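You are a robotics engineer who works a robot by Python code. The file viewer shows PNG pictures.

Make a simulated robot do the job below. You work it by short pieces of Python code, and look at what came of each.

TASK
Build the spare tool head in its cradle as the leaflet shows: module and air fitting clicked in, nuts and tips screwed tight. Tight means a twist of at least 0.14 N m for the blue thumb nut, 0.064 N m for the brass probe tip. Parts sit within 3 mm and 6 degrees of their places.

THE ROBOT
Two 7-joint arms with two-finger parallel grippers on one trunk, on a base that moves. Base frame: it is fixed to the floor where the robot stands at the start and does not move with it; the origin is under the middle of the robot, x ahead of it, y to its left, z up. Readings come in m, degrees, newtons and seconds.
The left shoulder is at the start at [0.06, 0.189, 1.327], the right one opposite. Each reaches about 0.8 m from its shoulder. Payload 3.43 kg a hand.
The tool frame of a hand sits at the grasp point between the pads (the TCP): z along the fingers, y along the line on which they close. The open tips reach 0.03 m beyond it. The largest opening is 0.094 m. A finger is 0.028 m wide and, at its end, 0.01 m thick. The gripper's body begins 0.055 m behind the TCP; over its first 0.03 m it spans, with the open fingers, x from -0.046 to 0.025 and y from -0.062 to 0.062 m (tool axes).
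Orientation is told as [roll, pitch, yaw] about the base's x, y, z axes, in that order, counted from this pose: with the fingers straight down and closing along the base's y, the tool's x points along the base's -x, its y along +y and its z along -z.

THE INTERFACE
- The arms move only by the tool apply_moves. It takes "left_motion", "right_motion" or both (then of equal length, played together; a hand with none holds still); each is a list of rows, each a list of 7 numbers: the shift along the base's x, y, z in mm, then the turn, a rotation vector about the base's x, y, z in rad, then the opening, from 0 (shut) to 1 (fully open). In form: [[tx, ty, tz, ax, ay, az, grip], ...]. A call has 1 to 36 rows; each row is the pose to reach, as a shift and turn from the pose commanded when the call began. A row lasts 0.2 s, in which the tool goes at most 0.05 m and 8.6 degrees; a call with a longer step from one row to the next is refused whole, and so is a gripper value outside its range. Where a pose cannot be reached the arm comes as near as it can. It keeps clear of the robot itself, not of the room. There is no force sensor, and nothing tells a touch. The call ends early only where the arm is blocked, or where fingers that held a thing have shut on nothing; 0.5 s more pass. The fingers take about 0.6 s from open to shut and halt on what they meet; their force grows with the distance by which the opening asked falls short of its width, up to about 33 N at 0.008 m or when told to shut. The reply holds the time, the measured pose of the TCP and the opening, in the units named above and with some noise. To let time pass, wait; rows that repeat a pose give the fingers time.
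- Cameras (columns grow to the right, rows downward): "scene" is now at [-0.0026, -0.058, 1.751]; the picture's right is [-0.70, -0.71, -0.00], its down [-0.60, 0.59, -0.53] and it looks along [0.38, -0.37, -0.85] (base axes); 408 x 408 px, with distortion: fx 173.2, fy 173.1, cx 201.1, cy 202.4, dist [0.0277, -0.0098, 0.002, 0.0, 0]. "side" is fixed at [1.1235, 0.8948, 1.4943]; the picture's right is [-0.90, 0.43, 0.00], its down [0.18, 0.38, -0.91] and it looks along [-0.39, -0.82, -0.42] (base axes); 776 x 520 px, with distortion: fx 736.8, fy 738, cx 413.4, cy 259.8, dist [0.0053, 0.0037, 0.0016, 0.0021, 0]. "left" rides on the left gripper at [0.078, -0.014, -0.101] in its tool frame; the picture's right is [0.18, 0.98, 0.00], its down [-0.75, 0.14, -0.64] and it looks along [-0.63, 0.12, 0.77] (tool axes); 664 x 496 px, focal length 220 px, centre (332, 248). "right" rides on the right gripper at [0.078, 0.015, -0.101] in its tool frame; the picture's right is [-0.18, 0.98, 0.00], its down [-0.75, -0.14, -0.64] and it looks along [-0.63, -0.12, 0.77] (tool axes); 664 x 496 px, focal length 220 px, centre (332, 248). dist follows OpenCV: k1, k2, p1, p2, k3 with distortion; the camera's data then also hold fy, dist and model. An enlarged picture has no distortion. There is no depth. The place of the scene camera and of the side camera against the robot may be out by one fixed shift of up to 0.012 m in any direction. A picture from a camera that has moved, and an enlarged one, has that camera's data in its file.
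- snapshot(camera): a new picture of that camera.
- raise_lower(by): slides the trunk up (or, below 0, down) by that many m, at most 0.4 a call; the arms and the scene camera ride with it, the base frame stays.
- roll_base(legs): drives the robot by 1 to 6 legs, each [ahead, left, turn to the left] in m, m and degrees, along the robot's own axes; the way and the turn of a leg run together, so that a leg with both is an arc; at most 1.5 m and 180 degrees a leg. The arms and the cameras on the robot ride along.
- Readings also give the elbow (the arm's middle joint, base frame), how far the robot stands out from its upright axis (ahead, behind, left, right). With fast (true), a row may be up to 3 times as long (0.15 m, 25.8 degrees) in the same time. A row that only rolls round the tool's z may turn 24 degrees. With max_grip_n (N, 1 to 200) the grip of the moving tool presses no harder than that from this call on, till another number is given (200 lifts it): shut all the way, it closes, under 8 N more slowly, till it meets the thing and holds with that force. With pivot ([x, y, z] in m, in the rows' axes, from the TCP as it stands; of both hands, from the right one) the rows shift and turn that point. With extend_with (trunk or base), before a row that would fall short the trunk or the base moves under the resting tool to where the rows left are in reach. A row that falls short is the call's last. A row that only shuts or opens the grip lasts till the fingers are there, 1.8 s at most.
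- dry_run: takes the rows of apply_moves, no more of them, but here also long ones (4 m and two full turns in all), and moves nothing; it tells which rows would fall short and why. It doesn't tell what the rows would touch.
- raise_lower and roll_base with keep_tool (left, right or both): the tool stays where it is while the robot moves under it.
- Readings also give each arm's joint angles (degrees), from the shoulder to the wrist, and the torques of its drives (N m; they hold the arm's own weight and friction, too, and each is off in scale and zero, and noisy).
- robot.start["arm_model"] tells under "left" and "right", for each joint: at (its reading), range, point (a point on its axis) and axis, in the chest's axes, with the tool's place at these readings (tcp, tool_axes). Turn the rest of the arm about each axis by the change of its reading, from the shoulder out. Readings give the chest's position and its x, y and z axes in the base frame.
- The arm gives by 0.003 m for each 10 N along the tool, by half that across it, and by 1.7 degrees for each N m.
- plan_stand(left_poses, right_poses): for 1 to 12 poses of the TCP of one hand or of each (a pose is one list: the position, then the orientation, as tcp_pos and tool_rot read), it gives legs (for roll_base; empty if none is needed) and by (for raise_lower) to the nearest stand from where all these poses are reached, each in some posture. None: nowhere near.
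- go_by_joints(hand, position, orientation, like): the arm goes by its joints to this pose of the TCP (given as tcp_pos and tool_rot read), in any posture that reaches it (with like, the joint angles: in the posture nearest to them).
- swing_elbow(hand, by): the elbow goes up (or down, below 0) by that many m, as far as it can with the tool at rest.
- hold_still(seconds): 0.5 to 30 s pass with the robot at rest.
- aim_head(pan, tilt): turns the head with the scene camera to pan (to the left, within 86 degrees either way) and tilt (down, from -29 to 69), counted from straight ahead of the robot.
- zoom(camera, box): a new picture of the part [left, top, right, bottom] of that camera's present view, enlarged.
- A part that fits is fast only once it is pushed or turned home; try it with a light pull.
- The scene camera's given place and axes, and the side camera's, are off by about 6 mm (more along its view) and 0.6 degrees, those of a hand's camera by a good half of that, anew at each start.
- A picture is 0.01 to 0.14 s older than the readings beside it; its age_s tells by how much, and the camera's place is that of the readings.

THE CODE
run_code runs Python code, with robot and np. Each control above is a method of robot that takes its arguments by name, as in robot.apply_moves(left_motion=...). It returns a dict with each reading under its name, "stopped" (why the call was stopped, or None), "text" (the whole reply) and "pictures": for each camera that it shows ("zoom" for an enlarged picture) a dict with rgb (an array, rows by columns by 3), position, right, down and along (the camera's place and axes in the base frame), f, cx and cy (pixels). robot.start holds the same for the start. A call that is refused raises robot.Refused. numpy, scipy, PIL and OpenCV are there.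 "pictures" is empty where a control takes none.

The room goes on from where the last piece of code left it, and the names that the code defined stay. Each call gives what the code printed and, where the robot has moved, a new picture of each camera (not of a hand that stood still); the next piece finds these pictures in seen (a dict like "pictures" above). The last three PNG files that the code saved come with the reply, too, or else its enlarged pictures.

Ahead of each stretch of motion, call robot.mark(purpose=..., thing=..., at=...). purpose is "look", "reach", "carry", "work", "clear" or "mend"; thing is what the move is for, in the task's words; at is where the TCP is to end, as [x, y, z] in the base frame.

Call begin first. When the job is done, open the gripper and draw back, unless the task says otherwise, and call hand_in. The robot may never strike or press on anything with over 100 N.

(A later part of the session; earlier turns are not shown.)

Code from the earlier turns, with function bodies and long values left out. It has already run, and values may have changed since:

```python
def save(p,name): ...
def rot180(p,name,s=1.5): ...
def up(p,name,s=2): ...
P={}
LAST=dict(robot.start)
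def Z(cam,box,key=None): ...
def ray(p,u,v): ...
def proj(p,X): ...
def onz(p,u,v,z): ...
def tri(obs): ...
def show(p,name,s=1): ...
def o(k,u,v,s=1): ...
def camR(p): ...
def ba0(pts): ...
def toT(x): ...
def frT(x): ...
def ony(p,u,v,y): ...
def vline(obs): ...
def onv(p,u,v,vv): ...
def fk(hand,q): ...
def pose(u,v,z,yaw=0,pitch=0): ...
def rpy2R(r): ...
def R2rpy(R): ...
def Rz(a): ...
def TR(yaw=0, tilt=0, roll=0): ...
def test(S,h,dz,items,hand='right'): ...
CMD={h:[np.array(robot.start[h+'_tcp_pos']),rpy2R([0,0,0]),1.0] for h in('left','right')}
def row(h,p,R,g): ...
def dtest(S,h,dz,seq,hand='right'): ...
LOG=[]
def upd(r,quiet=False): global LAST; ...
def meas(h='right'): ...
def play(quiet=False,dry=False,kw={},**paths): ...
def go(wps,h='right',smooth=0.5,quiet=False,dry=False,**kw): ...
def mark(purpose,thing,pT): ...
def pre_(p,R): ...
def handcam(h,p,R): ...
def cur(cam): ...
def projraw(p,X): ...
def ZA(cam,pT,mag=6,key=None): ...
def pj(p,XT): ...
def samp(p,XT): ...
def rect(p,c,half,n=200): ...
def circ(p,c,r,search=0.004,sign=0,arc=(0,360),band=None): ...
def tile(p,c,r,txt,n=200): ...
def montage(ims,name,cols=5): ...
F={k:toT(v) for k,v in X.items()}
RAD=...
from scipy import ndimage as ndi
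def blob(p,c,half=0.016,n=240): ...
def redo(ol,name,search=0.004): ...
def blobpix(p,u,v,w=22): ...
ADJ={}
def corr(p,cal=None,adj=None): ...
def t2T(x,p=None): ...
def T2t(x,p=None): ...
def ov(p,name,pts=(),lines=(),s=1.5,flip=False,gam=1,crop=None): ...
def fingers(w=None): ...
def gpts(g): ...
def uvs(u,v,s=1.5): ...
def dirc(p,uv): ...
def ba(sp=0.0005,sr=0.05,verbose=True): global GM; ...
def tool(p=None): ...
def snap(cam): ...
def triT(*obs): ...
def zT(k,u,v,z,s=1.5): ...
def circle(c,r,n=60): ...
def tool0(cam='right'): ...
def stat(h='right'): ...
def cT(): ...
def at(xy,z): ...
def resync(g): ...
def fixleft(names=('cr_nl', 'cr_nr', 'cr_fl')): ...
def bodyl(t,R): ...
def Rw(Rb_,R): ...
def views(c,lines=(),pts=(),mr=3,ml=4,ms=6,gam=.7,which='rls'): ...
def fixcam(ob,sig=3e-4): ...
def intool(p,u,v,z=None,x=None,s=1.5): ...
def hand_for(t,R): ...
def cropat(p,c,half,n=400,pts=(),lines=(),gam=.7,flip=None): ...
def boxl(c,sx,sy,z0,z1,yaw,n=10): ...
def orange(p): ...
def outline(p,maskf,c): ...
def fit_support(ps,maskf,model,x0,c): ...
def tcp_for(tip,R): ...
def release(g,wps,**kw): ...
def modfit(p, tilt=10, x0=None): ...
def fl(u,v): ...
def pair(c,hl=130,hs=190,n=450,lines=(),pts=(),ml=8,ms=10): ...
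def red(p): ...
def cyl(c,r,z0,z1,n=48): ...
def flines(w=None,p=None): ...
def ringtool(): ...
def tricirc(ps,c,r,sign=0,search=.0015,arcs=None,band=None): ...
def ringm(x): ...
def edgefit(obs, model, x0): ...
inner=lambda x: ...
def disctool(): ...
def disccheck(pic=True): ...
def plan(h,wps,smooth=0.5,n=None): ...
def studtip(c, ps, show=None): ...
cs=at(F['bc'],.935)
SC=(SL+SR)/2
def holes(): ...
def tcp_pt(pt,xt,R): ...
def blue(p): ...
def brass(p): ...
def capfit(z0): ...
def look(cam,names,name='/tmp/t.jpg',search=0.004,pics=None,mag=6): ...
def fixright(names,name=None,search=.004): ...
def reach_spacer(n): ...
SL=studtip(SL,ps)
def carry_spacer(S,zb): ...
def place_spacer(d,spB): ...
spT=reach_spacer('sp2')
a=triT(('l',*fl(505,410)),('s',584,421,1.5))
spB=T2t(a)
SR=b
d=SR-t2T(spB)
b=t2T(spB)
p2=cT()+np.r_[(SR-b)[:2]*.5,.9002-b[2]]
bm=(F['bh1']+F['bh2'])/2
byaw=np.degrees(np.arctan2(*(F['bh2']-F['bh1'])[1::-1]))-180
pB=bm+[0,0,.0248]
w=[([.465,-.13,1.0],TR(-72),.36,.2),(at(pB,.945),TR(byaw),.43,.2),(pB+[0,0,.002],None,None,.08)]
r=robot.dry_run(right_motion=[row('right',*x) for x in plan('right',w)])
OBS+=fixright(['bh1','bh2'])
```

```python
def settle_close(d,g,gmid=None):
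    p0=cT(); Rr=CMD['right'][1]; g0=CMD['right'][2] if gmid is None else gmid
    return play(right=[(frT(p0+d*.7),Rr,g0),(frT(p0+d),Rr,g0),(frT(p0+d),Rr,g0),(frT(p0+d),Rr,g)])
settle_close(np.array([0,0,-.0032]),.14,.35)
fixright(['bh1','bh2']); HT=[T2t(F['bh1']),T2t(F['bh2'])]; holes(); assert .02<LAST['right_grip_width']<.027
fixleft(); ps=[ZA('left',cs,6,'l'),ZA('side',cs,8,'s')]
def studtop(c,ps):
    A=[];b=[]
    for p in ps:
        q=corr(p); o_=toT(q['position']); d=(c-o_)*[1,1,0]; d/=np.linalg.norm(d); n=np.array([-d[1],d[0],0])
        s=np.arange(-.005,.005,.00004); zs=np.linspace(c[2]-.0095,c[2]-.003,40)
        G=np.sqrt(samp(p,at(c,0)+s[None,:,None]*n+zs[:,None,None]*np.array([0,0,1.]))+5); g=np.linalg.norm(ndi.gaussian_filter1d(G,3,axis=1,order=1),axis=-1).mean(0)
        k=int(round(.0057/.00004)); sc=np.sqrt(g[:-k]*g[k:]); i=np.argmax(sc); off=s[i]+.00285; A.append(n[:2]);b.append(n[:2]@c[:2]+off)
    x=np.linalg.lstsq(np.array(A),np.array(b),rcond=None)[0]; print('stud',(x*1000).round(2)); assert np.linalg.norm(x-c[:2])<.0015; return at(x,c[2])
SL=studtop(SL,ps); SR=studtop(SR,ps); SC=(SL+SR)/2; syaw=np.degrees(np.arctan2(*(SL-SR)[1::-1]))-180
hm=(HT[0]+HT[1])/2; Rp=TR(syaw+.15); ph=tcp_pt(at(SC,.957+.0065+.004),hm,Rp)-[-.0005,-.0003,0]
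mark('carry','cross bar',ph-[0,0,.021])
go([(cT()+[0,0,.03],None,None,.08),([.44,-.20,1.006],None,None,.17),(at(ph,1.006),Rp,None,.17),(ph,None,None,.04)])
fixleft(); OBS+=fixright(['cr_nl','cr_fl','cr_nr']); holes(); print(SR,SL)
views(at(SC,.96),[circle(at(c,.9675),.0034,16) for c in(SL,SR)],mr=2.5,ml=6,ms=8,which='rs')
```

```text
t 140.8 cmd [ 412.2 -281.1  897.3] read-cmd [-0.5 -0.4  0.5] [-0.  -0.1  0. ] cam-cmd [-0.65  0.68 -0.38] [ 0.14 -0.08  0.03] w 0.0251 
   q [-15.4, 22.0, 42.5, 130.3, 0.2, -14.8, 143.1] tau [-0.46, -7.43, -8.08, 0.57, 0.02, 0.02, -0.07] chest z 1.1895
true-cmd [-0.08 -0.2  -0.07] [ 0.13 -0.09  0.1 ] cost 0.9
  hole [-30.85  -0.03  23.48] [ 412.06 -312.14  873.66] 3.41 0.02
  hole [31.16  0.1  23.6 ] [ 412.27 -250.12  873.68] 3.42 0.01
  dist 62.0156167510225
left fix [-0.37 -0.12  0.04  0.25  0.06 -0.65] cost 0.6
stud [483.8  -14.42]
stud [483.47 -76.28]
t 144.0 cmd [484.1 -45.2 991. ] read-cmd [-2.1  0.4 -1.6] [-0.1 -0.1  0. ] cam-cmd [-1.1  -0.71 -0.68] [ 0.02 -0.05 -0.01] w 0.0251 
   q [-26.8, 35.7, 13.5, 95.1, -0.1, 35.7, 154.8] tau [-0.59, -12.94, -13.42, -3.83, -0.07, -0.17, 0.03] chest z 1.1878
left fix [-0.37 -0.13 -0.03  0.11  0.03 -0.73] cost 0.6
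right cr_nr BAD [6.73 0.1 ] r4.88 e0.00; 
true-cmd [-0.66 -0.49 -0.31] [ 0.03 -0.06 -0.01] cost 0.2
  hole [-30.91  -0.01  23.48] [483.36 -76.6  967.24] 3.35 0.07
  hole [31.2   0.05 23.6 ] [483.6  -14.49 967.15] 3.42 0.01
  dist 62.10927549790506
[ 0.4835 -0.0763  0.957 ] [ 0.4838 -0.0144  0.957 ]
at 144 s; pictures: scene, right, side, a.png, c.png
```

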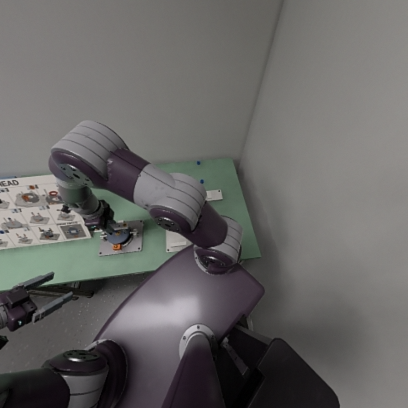

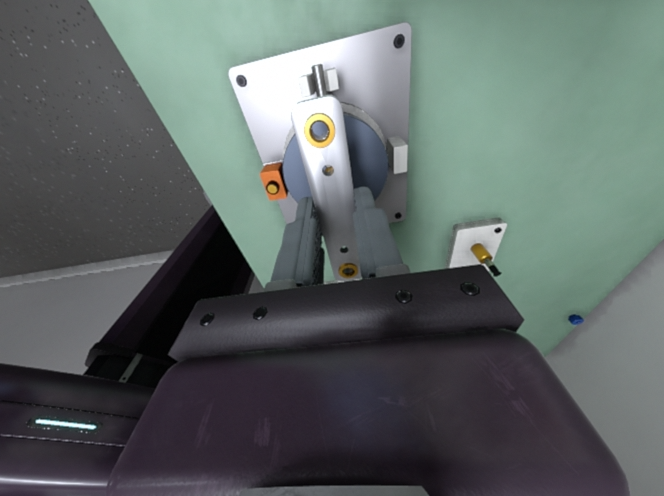

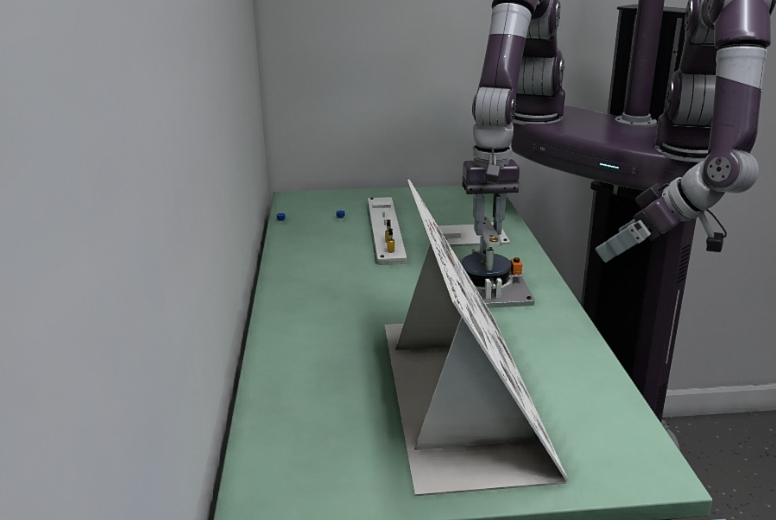

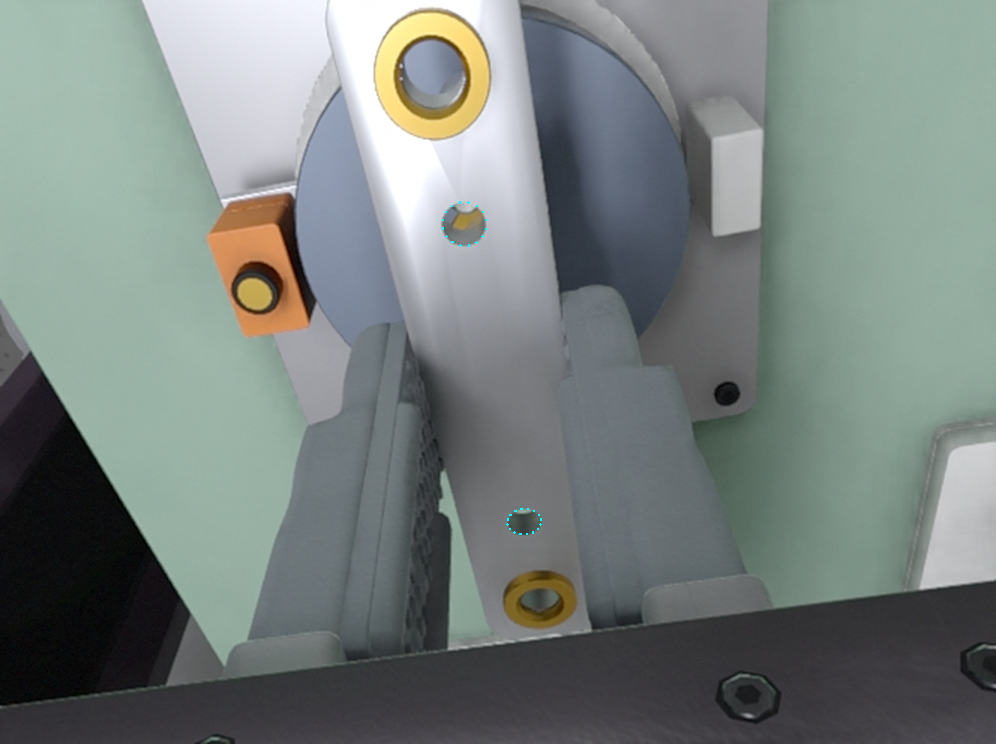

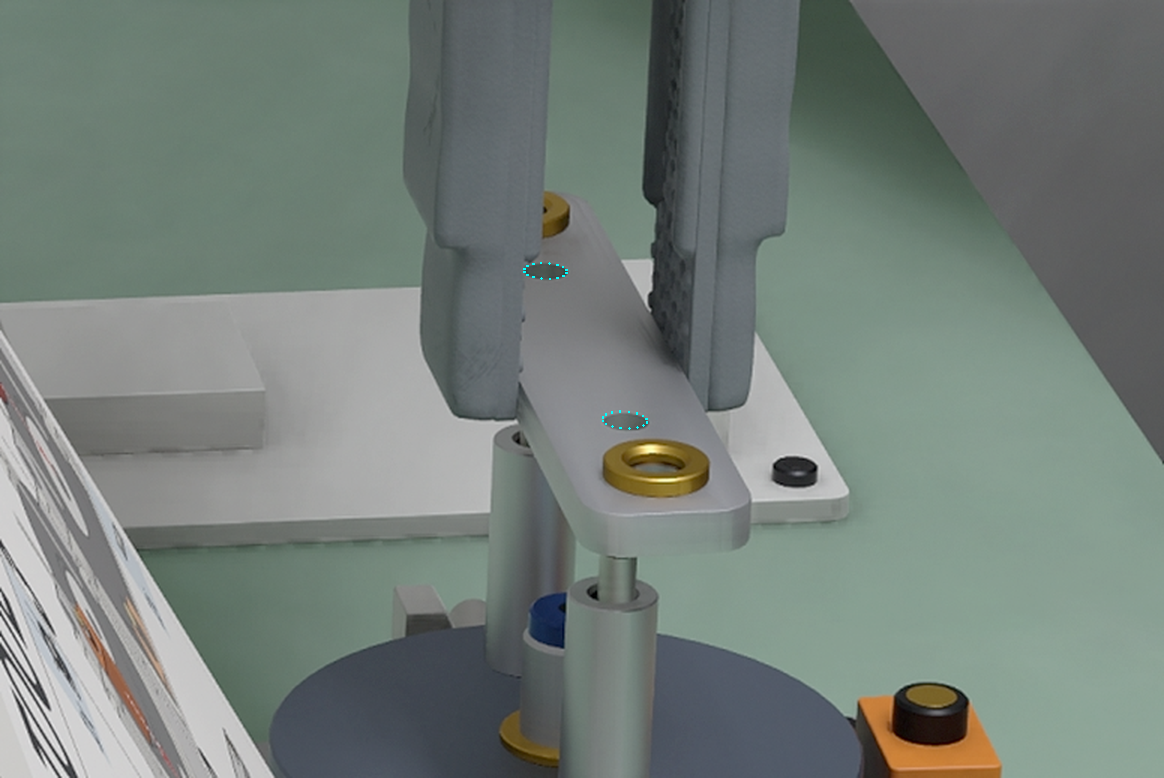

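```python
go([(cT()+[.0002,.0002,-.009],None,None,.012)],smooth=.2); fixright(['cr_nl','cr_fl']); print([(t2T(h)*1000).round(2) for h in HT]); zt_=t2T(hm)[2]; assert zt_<.9597
d=SC-t2T(hm); go([(cT()+[d[0]*.5,d[1]*.5,.9460-zt_],None,None,.02)],smooth=.2); fixleft(); fixright(['cr_nl','cr_fl']); print([(t2T(h)*1000).round(2) for h in HT])
views(at(SC,.93),ml=5,which='l')
ps=[P['r1_nutA'],P['r2_nutA'],ZA('side',F['nutA'],12,'s_nutA')]
def nutm(x): return np.concatenate(cyl(x[:2],x[2],x[3],x[4])+cyl(x[:2],.0072,x[3]-.004,x[3]))
nA=fit_support(ps,blue,nutm,[.752,-.443,.0108,.8545,.8635],F['nutA'])
ps2=[P['r1_nutB'],P['r2_nutB'],ZA('side',F['nutB'],12,'s_nutB')]
nB=fit_support(ps2,blue,nutm,[.892,-.439,.0108,.8545,.8635],F['nutB'])
montage([cropat(p,at(n,.858),h,330,lines=cyl(n[:2],*n[2:],n=20)+[circle(at(n,.8505),.0072,16)]) for n,pp in((nA,ps),(nB,ps2)) for p,h in zip(pp,(60,60,80))],'a.png',3)
```

```text
t 145.3 cmd [484.3 -45.  982. ] read-cmd [-0.7  0.2  2.3] [-0.1 -0.1  0. ] cam-cmd [-0.61 -1.21  0.73] [-0.13 -0.04 -0.05] w 0.0251 
   q [-26.8, 36.5, 13.9, 94.8, -0.2, 34.8, 154.9] tau [-0.22, -13.39, -13.41, -3.65, -0.03, -0.15, -0.02] chest z 1.1878
true-cmd [-0.78 -0.01  1.32] [-0.1  -0.03 -0.01] cost 1.1
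[array([483.43, -75.97, 959.93]), array([483.67, -13.86, 959.7 ])]
Traceback (most recent call last):
  File "code77", line 2, in <module>
    go([(cT()+[.0002,.0002,-.009],None,None,.012)],smooth=.2); fixright(['cr_nl','cr_fl']); print([(t2T(h)*1000).round(2) for h in HT]); zt_=t2T(hm)[2]; assert zt_<.9597
                                                                                                                                                                ^^^^^^^^^
AssertionError
at 145 s; pictures: scene, right, side, 750_zoom.png, 751_zoom.png
```

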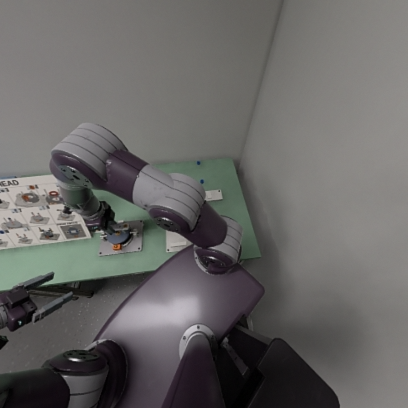

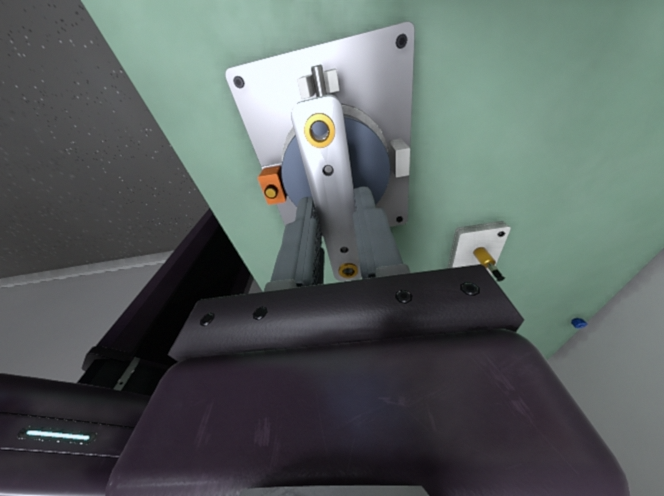

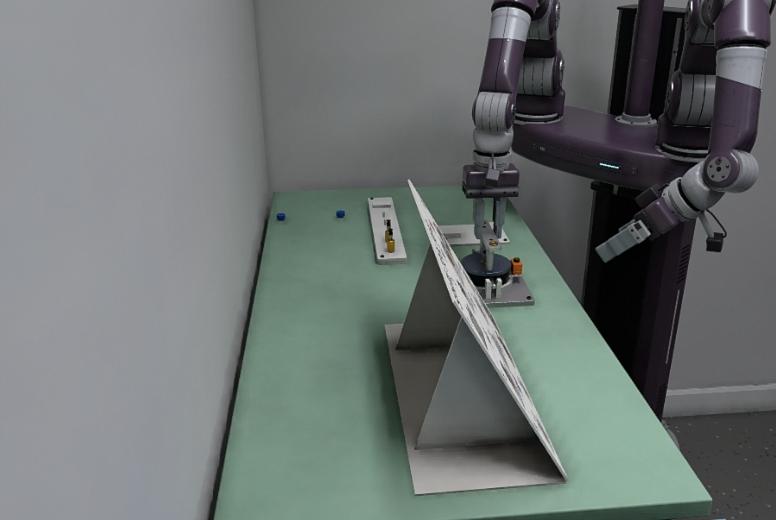

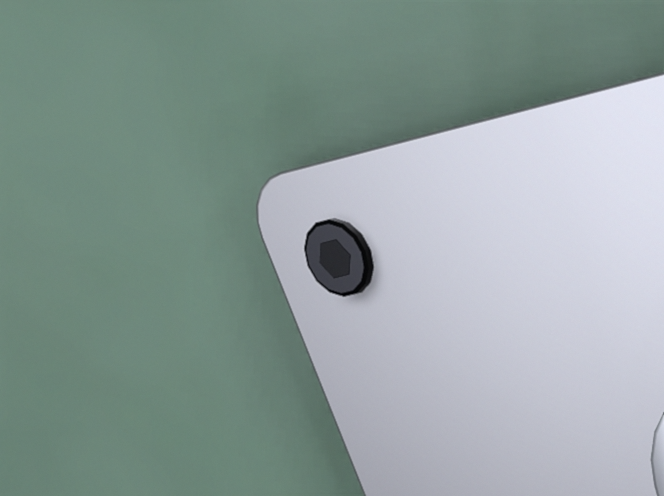

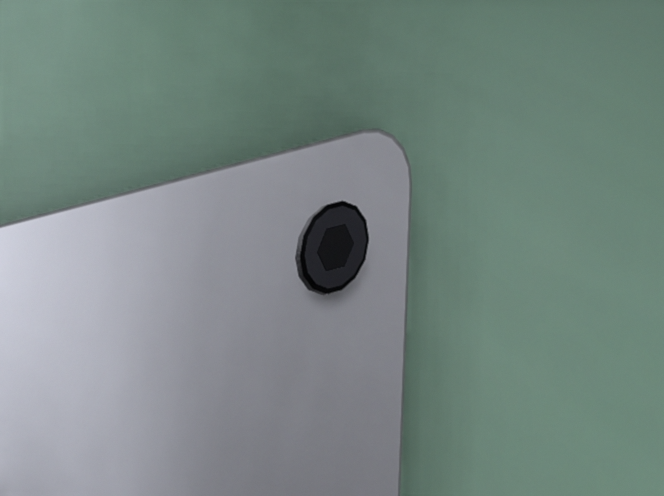

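```python
d=SC-t2T(hm); go([(cT()+[d[0]*.5,d[1]*.5,.9465-zt_],None,None,.02)],smooth=.2); fixleft(); fixright(['cr_nl','cr_fl']); print([(t2T(h)*1000).round(2) for h in HT])
views(at(SC,.93),ml=5,which='l')
ps=[P['r1_nutA'],P['r2_nutA'],ZA('side',F['nutA'],12,'s_nutA')]
def nutm(x): return np.concatenate(cyl(x[:2],x[2],x[3],x[4])+cyl(x[:2],.0072,x[3]-.004,x[3]))
nA=fit_support(ps,blue,nutm,[.752,-.443,.0108,.8545,.8635],F['nutA'])
ps2=[P['r1_nutB'],P['r2_nutB'],ZA('side',F['nutB'],12,'s_nutB')]
nB=fit_support(ps2,blue,nutm,[.892,-.439,.0108,.8545,.8635],F['nutB'])
montage([cropat(p,at(n,.858),h,330,lines=cyl(n[:2],*n[2:],n=20)+[circle(at(n,.8505),.0072,16)]) for n,pp in((nA,ps),(nB,ps2)) for p,h in zip(pp,(60,60,80))],'a.png',3)
```

```text
t 146.5 cmd [484.3 -45.2 968.7] read-cmd [-1.6 -0.7  1.3] [-0.1 -0.1  0. ] cam-cmd [-1.11 -0.58  0.73] [ 0.08 -0.18 -0.02] w 0.0251 
   q [-26.7, 37.9, 14.7, 94.3, -0.2, 33.0, 154.8] tau [-0.15, -13.46, -12.53, -2.78, 0.04, -0.12, -0.09] chest z 1.1879
left fix [-0.29 -0.15 -0.06  0.16  0.03 -0.84] cost 0.7
true-cmd [-0.88 -0.64  0.91] [ 0.08 -0.19 -0.  ] cost 0.1
[array([483.43, -76.75, 946.11]), array([483.66, -14.64, 946.07])]
fit [ 0.7519 -0.4417  0.0099  0.8548  0.8637] rms px 1.18
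fit [ 0.8919 -0.4382  0.0099  0.855   0.8637] rms px 1.19
at 147 s; pictures: scene, right, side, b.png, a.png
```

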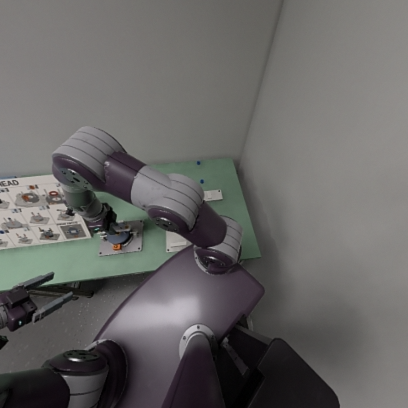

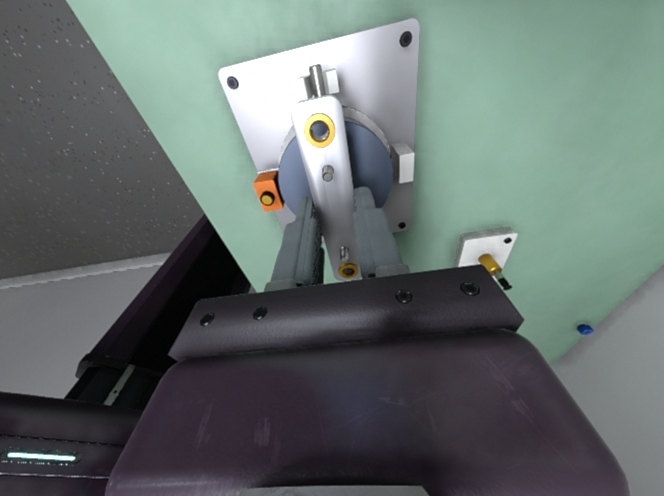

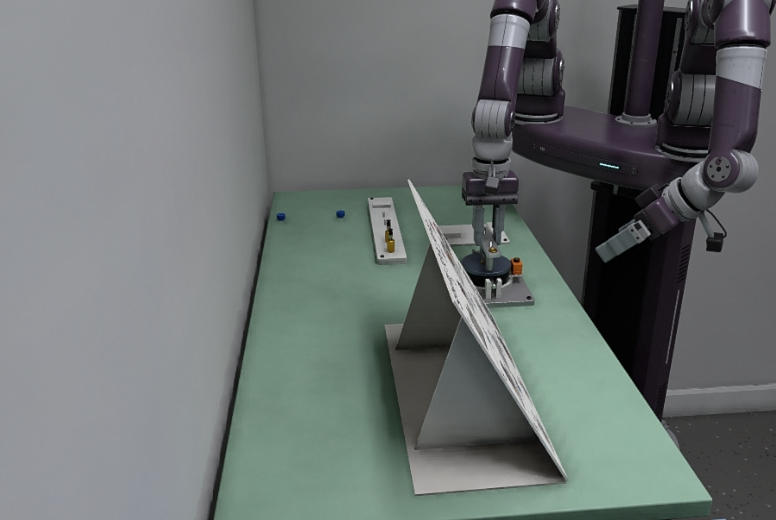

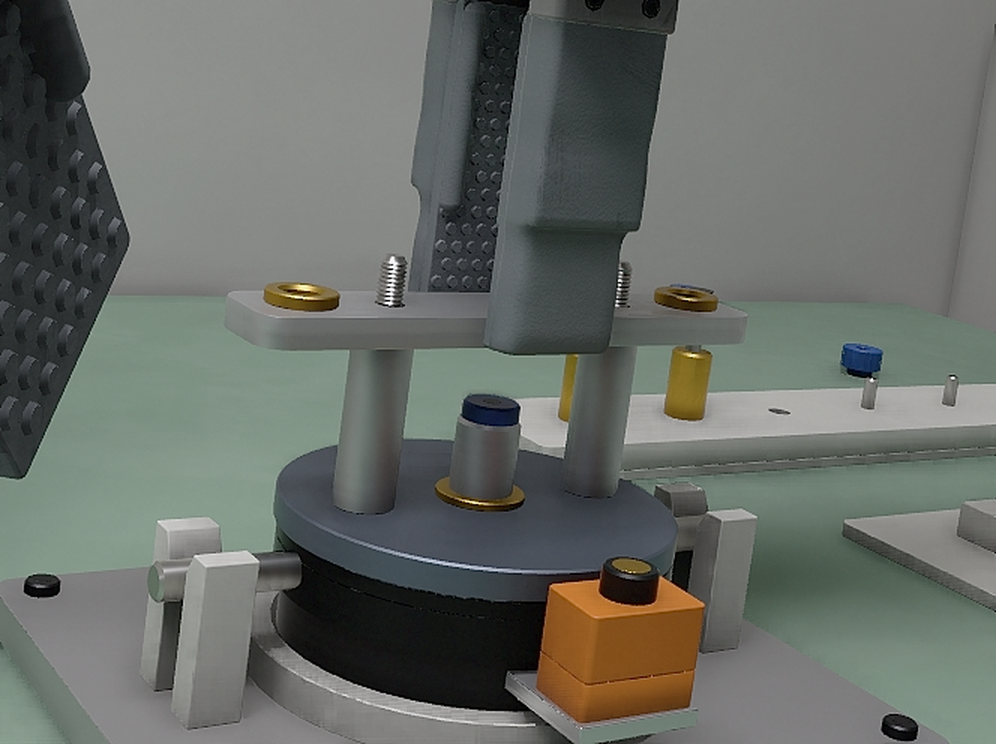

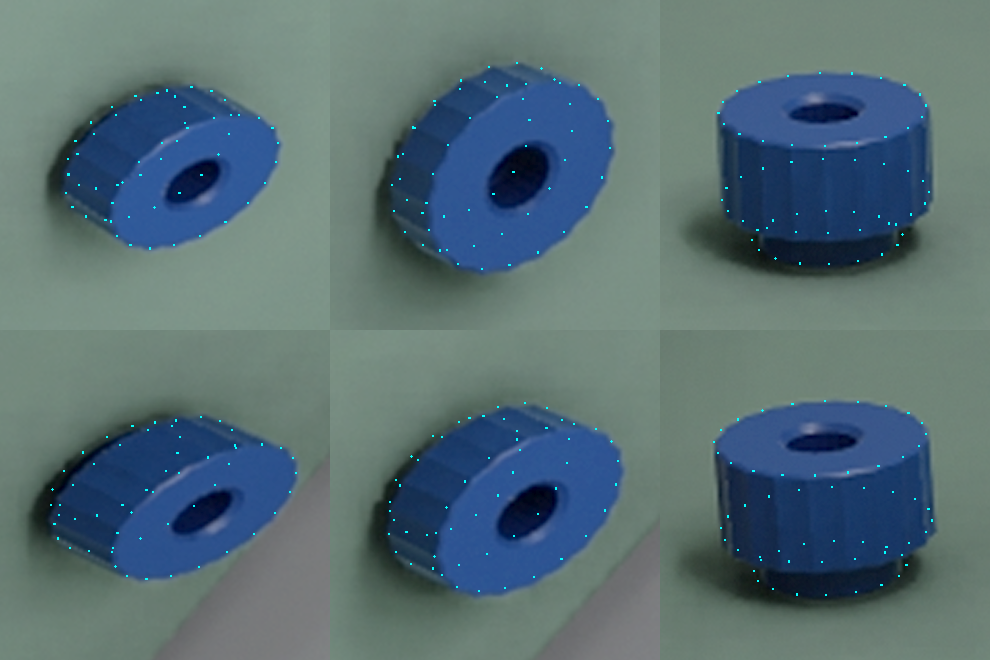

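```python
mark('clear','cross bar',at(cT(),1.0)); release(.37,[(at(cT(),1.0),None,None,.12)])
OBS+=fixright(['cr_nl','cr_fl']); ZA('right',SL+[0,.012,-.008],4,'r_barL'); ZA('right',SR+[0,-.012,-.008],5,'r_barR')
pA=at(nA,.8856); mark('reach','blue thumb nut',pA)
w=[([.56,-.17,1.0],TR(-35),None,.2),([.68,-.345,.975],TR(25),None,.2),(at(pA,.925),TR(70),None,.2),(pA+[0,0,.003],None,None,.08)]
r=robot.dry_run(right_motion=[row('right',*x) for x in plan('right',w)]); print(r['text']); assert 'every row' in r['text']
go(w)
F['nA']=at(nA,.8637); RAD['nA']=(.003,1)
p=ZA('right',F['nA'],5,'r'); x=fit_support([p],blue,lambda x:np.concatenate(cyl(x[:2],.0099,x[2]-.0089,x[2])),[nA[0],nA[1],.8637],F['nA']); print(T2t(x)*1000); print(circ(p,at(nA,.8630),.003,.003,1))
ov(p,'a.png',[],cyl(x[:2],.0099,x[2]-.0089,x[2],24))
montage(pair(F['nA'],70,130,450,lines=flines(),ml=10,ms=12)[1:],'b.png',1)
```

```text
t 148.1 cmd [ 484.3  -45.2 1000. ] read-cmd [-0.5  1.9  0.4] [-0.  -0.1  0. ] cam-cmd [-0.31  0.93  1.86] [ 0.   -0.16  0.01] w 0.0351 
   q [-26.8, 34.6, 13.1, 94.9, -0.2, 37.2, 154.8] tau [-0.11, -12.32, -13.36, -3.6, -0.02, 0.05, -0.06] chest z 1.1878
true-cmd [-0.41  1.11  1.5 ] [ 0.01 -0.16  0.01] cost 0.1
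every row is in reach
t 154.0 cmd [ 751.9 -441.7  888.6] read-cmd [-1.   0.  -0.7] [ 0.   0.1 -0.2] cam-cmd [0.15 0.68 0.82] [ 0.05  0.19 -0.13] w 0.0351 
   q [39.6, 51.6, 17.3, 81.4, 0.1, 29.7, -71.7] tau [-0.32, -15.14, -13.32, -2.86, -0.06, -0.09, -0.02] chest z 1.189
fit [ 0.7517 -0.4422  0.8648] rms px 2.79
[ 1.2298 -0.112  24.6323]
(array([ 0.752 , -0.4415,  0.863 ]), np.float64(0.0034100870507339414), 0.07317006785252417)
at 154 s; pictures: scene, right, side, a.png, b.png
```

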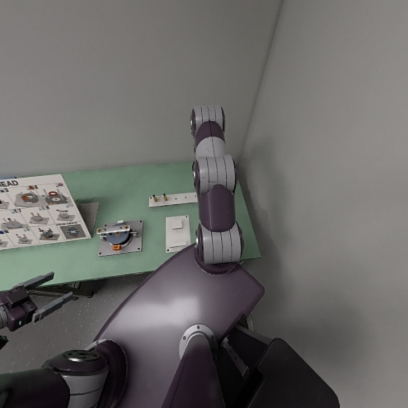

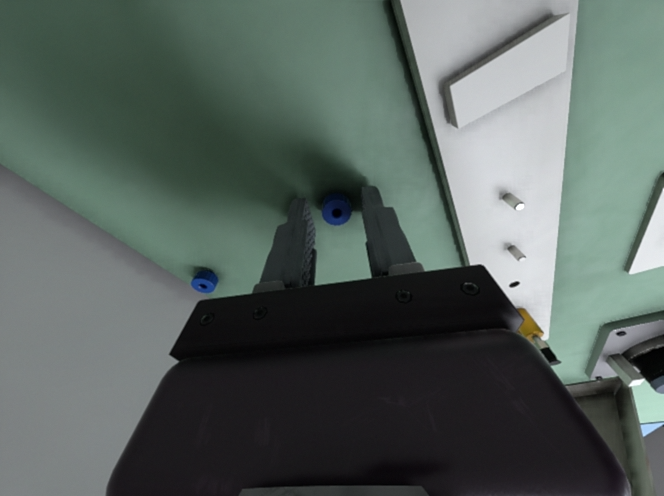

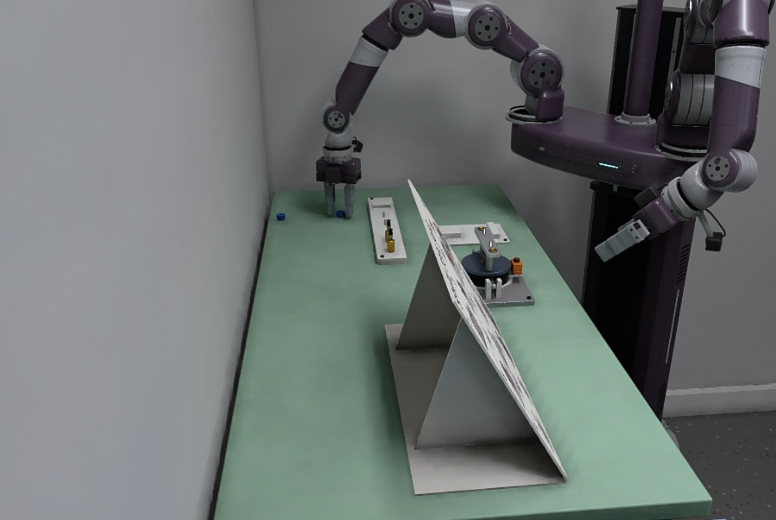

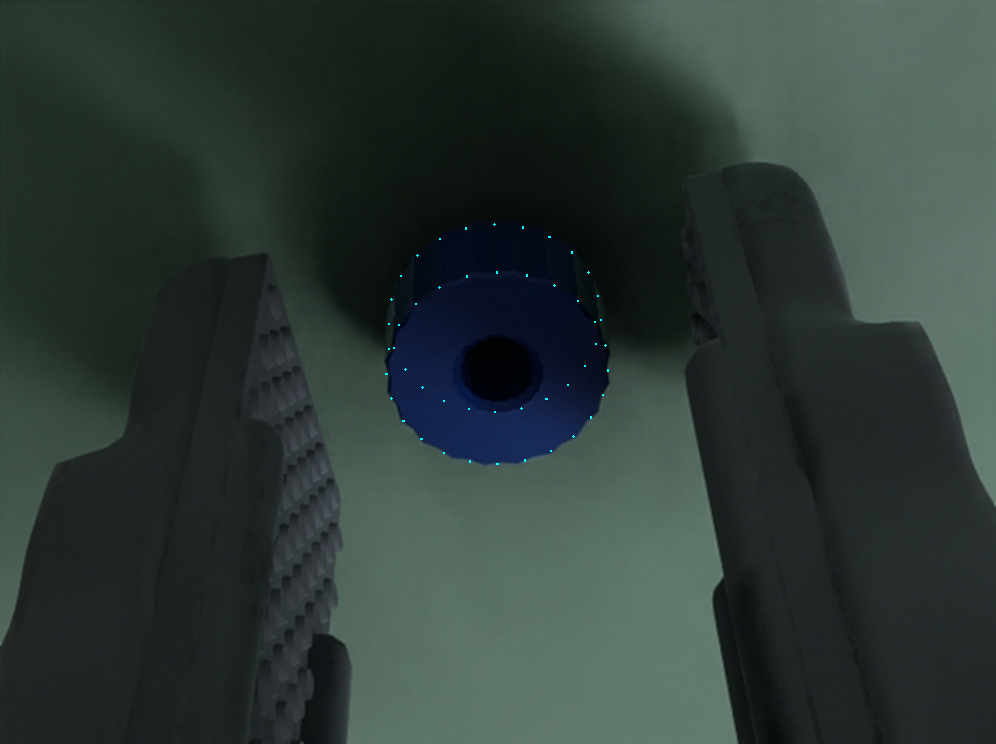

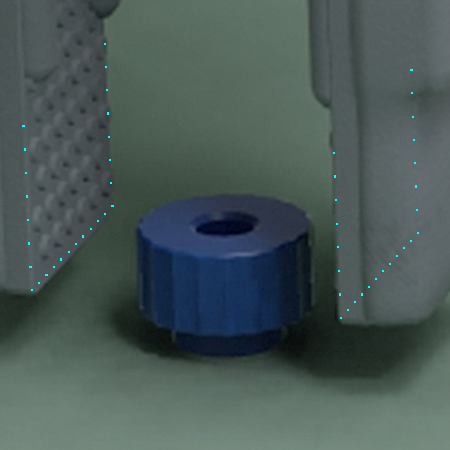

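```python
xv=toT(CMD['right'][1][:,0]); settle_close(xv*.0008+[0,0,-.0032],.16,.29); assert .018<LAST['right_grip_width']<.021
def nuttool(z=.0221):
    p=ZA('right',t2T([0,0,z]),6,'r'); c,r,e=circ(p,t2T([0,0,z+.0007]),.0034,.003,1); x=T2t(c); print('nut hole in tool',(x*1000).round(2),round(r*1000,2),round(e,2)); return x
nuttool()
ph=SL+[0,0,.004+.0353]; mark('carry','blue thumb nut',ph-[0,0,.006])
w=[(cT()+[0,0,.05],TR(80),None,.12),([.66,-.31,.985],TR(135),None,.2),([.55,-.12,1.012],TR(195),None,.2),(at(ph,1.012),TR(230),None,.2),(ph,None,None,.05)]
r=robot.dry_run(right_motion=[row('right',*x) for x in plan('right',w)]); print(r['text']); assert 'every row' in r['text']
go(w); fixleft(); OBS+=fixright(['cr_nl','cr_fl','cr_nr','cr_fr']); nuttool(); print(LAST['text'].split('right joints')[1][:70]); print((SL-t2T([0,0,.0353]))*1000)
views(SL+[0,0,.008],[np.linspace(SL,SL+[0,0,.02],11)],ml=10,ms=12,which='ls')
```

```text
t 155.4 cmd [ 751.6 -442.4  885.4] read-cmd [ 1.   0.9 -1.1] [ 0.   0.3 -0.1] cam-cmd [ 0.64  0.31 -0.7 ] [ 0.    0.28 -0.04] w 0.0191 
   q [39.7, 52.4, 17.2, 80.8, 0.0, 29.8, -71.8] tau [-0.7, -14.51, -13.88, -3.09, -0.11, 0.06, 0.04] chest z 1.189
nut hole in tool [-1.37 -0.05 22.8 ] 3.89 0.15
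every row is in reach
t 161.4 cmd [483.8 -14.4 996.3] read-cmd [-0.7  0.7 -0.1] [-0.3 -0.  -0.1] cam-cmd [-0.29 -0.18 -0.22] [-0.16 -0.15 -0.11] w 0.0191 
   q [-28.4, 38.0, 14.9, 85.6, -0.2, 41.6, -163.5] tau [-0.17, -14.08, -13.95, -3.86, -0.07, 0.05, 0.02] chest z 1.1894
left fix [ 1.46 -0.08  0.58  0.31  0.8  -0.15] cost 3.4
right cr_nr BAD [-12.74 -10.02] r4.70 e0.00; 
true-cmd [-0.09  0.37  0.65] [-0.16 -0.16 -0.1 ] cost 0.6
nut hole in tool [-0.66  3.16 22.81] 3.44 0.23
 allow a turn about the tool's z of: [330.0, 0.0]
trunk travel left (d
[-0.0104 -0.266  -4.6513]
at 161 s; pictures: scene, right, side, b.png, c.png
```

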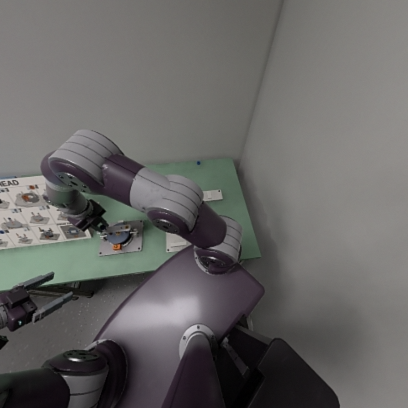

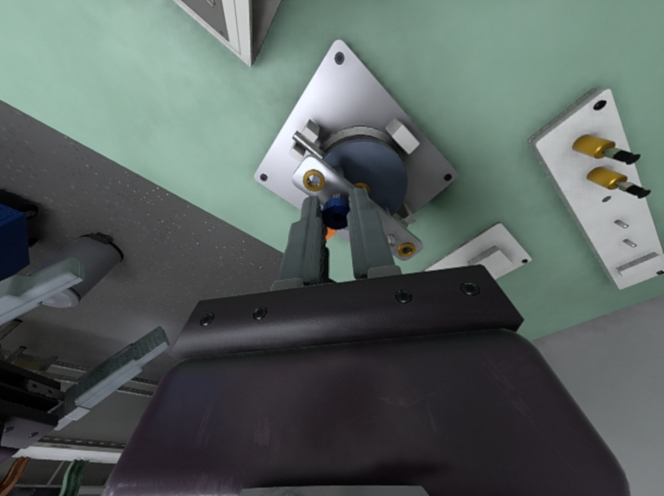

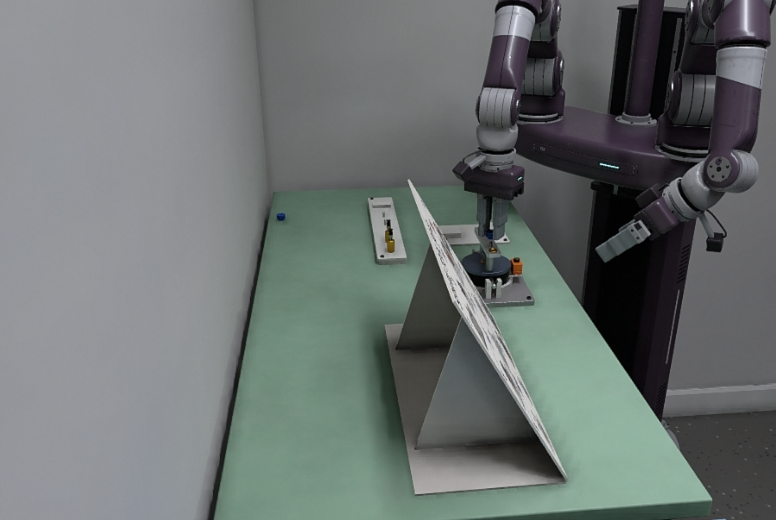

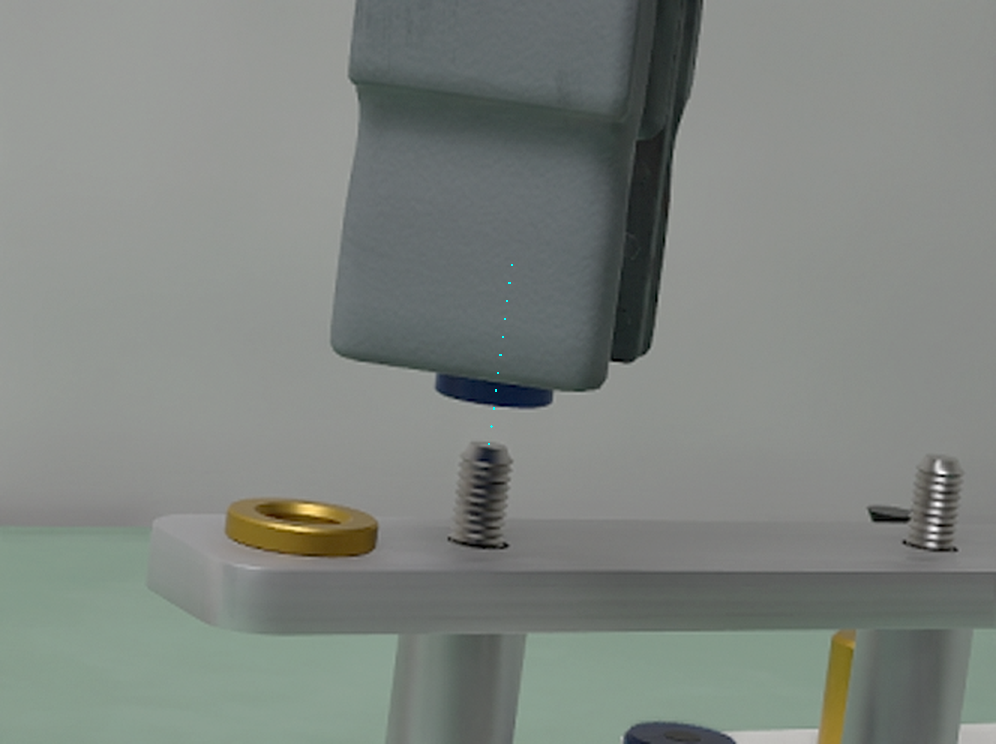

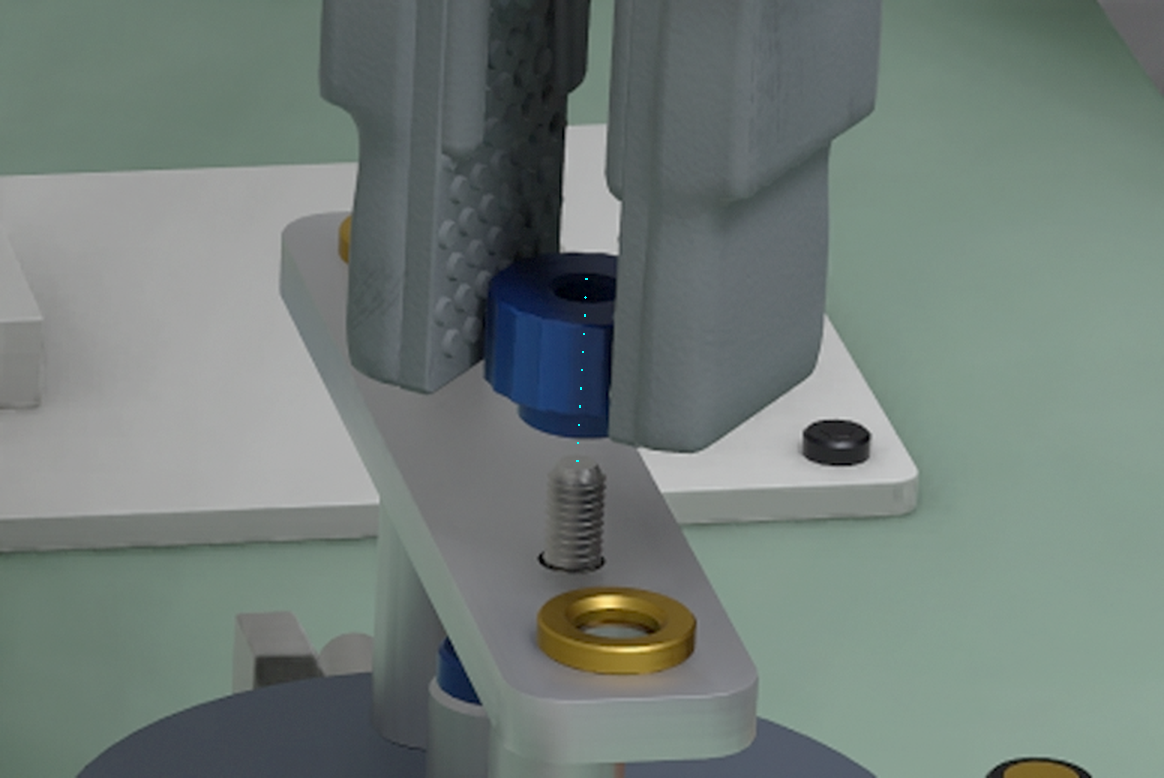

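```python
a=triT(('l',*fl(494,398)),('s',583,411,1.5)); b=triT(('l',*fl(487,444)),('s',577,460,1.5)); nT=T2t(a); print(nT*1000)
CRS=['cr_nl','cr_fl','cr_nr','cr_fr']
def fixright(names,name=None,search=.004):
    import io,contextlib
    ADJ.pop(('right',len(LOG)),None)
    with contextlib.redirect_stdout(io.StringIO()): ob=look('right',names,search=search)
    if len(ob)>2:
        D=np.array([toT(onz(corr(p),*uv,F[n][2]))-F[n] for n,p,uv in ob]); ob=[x for x,d in zip(ob,D) if np.linalg.norm(d-np.median(D,0))<.003]
    print([x[0] for x in ob],end=' ')
    if ob: fixcam(ob)
    return ob
def nutview(S,name='b.png'): montage(pair(S+[0,0,-.002],130,150,450,lines=[np.linspace(at(S,.946),at(S,.976),16)],ml=10,ms=12),name,2)
d=b-a; go([(cT()+d*[1,1,0]+[0,0,-.003],None,None,.01),(cT()+d+[0,0,-.004],None,None,.012)],smooth=.2); fixleft(); fixright(['cr_nl','cr_fl','cr_fr']); print('nut bottom',t2T(nT)*1000)
nutview(SL)
```

```text
[483.49 -14.34 962.31] [0.21, 0.21]
[483.85 -14.35 957.01] [0.12, 0.12]
[-0.3469 -0.1275 34.6394]
t 162.9 cmd [484.2 -14.4 987. ] read-cmd [ 0.2 -1.2  0.4] [-0.4  0.  -0.1] cam-cmd [ 0.72 -1.01 -0.43] [-0.34 -0.12  0.03] w 0.0191 
   q [-28.3, 39.0, 15.4, 85.2, -0.1, 40.5, -163.8] tau [0.59, -13.52, -14.29, -3.81, -0.21, -0.14, -0.08] chest z 1.1894
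left fix [ 1.37  0.04  0.44  0.3   0.73 -0.21] cost 3.0
['cr_nl', 'cr_fl', 'cr_fr'] true-cmd [0.24 0.09 0.36] [-0.27 -0.07 -0.08] cost 2.1
nut bottom [484.121  -14.691  952.7149]
at 163 s; pictures: scene, right, side, b.png
```

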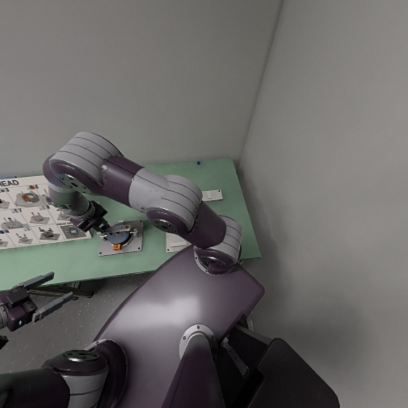

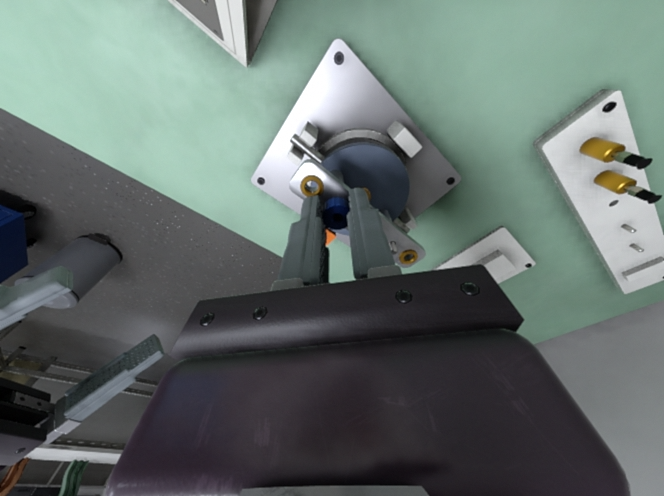

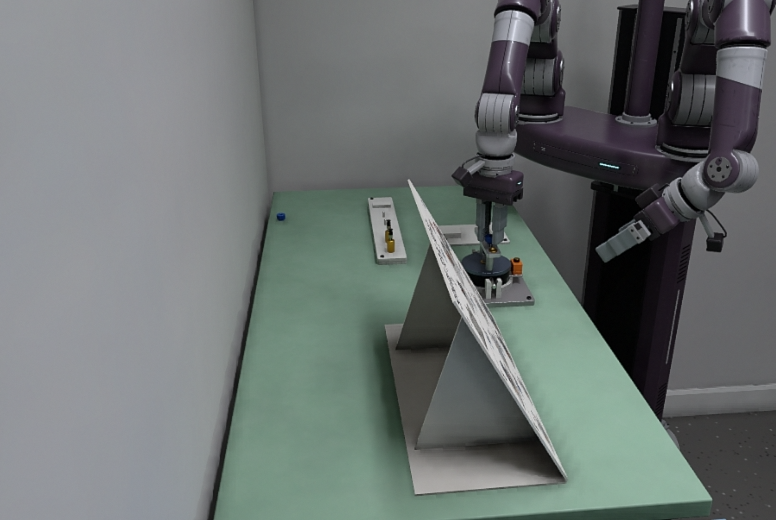

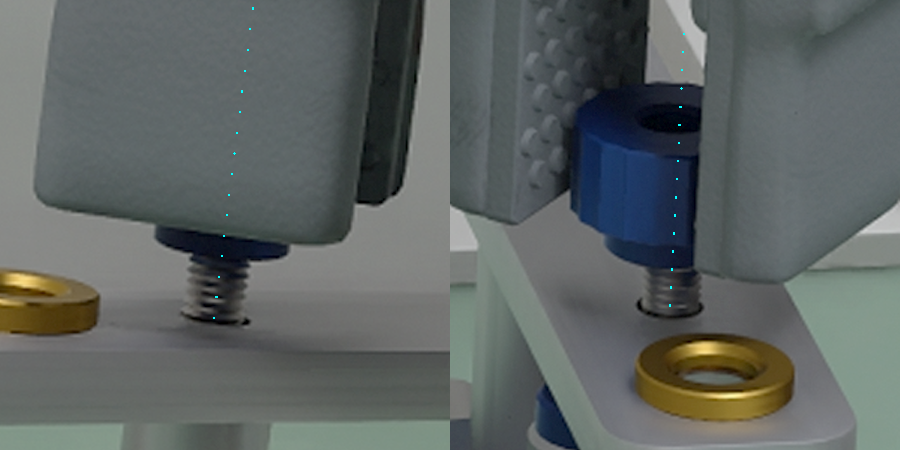

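```python
go([(cT()+[-.0002,.0002,-.004],None,None,.012)],smooth=.2); fixleft(); fixright(['cr_nl','cr_fl','cr_fr']); print('nut bottom',t2T(nT)*1000)
nutview(SL)
```

```text
t 163.6 cmd [484.  -14.2 983. ] read-cmd [0.7 0.4 1.3] [-0.4  0.  -0.1] cam-cmd [-0.   -0.92  0.57] [-0.26 -0.15 -0.11] w 0.0191 
   q [-28.4, 39.4, 15.5, 85.0, -0.2, 40.2, -163.5] tau [-0.66, -12.41, -13.4, -3.92, -0.12, -0.28, 0.02] chest z 1.1895
left fix [ 1.42  0.01  0.5   0.37  0.69 -0.19] cost 3.3
['cr_nl', 'cr_fl', 'cr_fr'] true-cmd [-0.17  0.    1.5 ] [-0.24 -0.14 -0.12] cost 1.1
nut bottom [483.5565 -14.5658 949.8563]
at 164 s; pictures: scene, side, b.png
```

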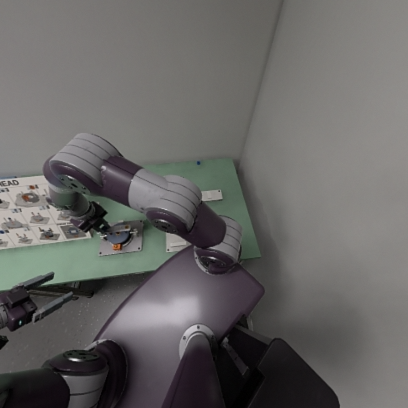

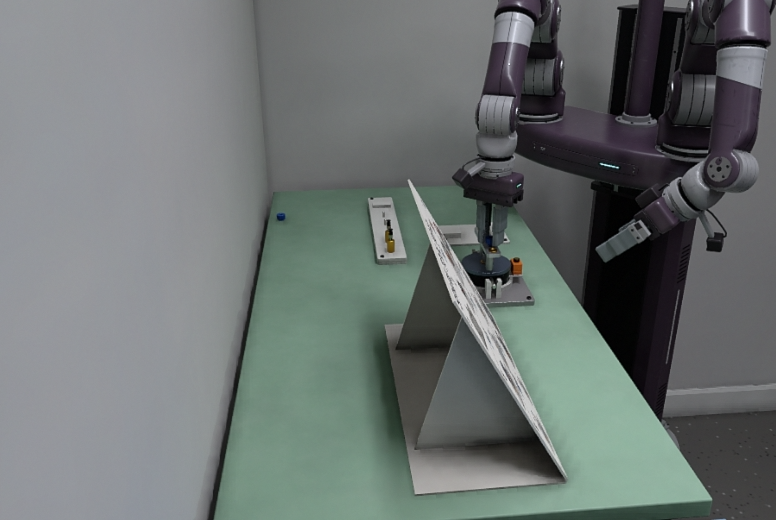

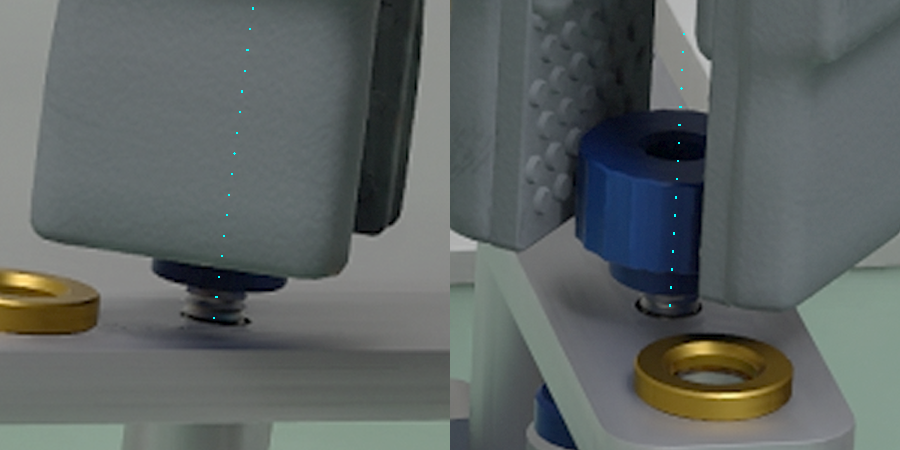

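```python
YAW=230.
def prof(deg,step=23.):
    n=int(np.ceil(abs(deg)/step))+1; w=np.ones(n); w[0]=w[-1]=.5
    if n==2 and abs(deg)<12: w=np.ones(1)
    return np.cumsum(w)/w.sum()
def roll(deg,dz=0,g=None,pre=None,post=None,step=23.,dxy=(0,0),quiet=False):
    global YAW
    g=CMD['right'][2] if g is None else g; d=frT([dxy[0],dxy[1],dz]); rows=[]
    if pre is not None: rows.append([0,0,0,0,0,0,pre])
    rows+=[[*(d*1000*f),0,0,np.radians(deg)*f,g] for f in prof(deg,step)]
    if post is not None: rows+=[rows[-1],rows[-1][:6]+[post]]
    r=robot.apply_moves(right_motion=[[float(a) for a in x] for x in rows])
    CMD['right']=[CMD['right'][0]+d,Rz(deg)@CMD['right'][1],rows[-1][6]]; YAW+=deg
    if r.get('stopped') or 'short' in r['text']: print(r['text'])
    return upd(r,quiet)
mark('work','blue thumb nut',cT()-[0,0,.004])
roll(-330,-.001); fixleft(); fixright(CRS); print('nut bottom',t2T(nT)*1000); nutview(SL)
```

```text
t 167.2 cmd [484.  -14.2 982. ] read-cmd [-1.1 -1.   1. ] [ 0.   0.  -0.3] cam-cmd [-0.62  0.01  0.75] [ 0.12 -0.   -0.36] w 0.0189 
   q [-28.3, 38.0, 18.5, 83.3, 0.2, 40.1, 166.3] tau [-0.51, -13.14, -13.35, -3.77, 0.13, -0.49, 0.01] chest z 1.1895
left fix [ 1.43  0.    0.48  0.33  0.7  -0.23] cost 3.3
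['cr_nl', 'cr_fl', 'cr_fr'] true-cmd [-0.46  0.05  1.34] [ 0.11  0.   -0.32] cost 0.3
nut bottom [483.3135 -14.4378 948.6996]
at 167 s; pictures: scene, right, side, b.png
```

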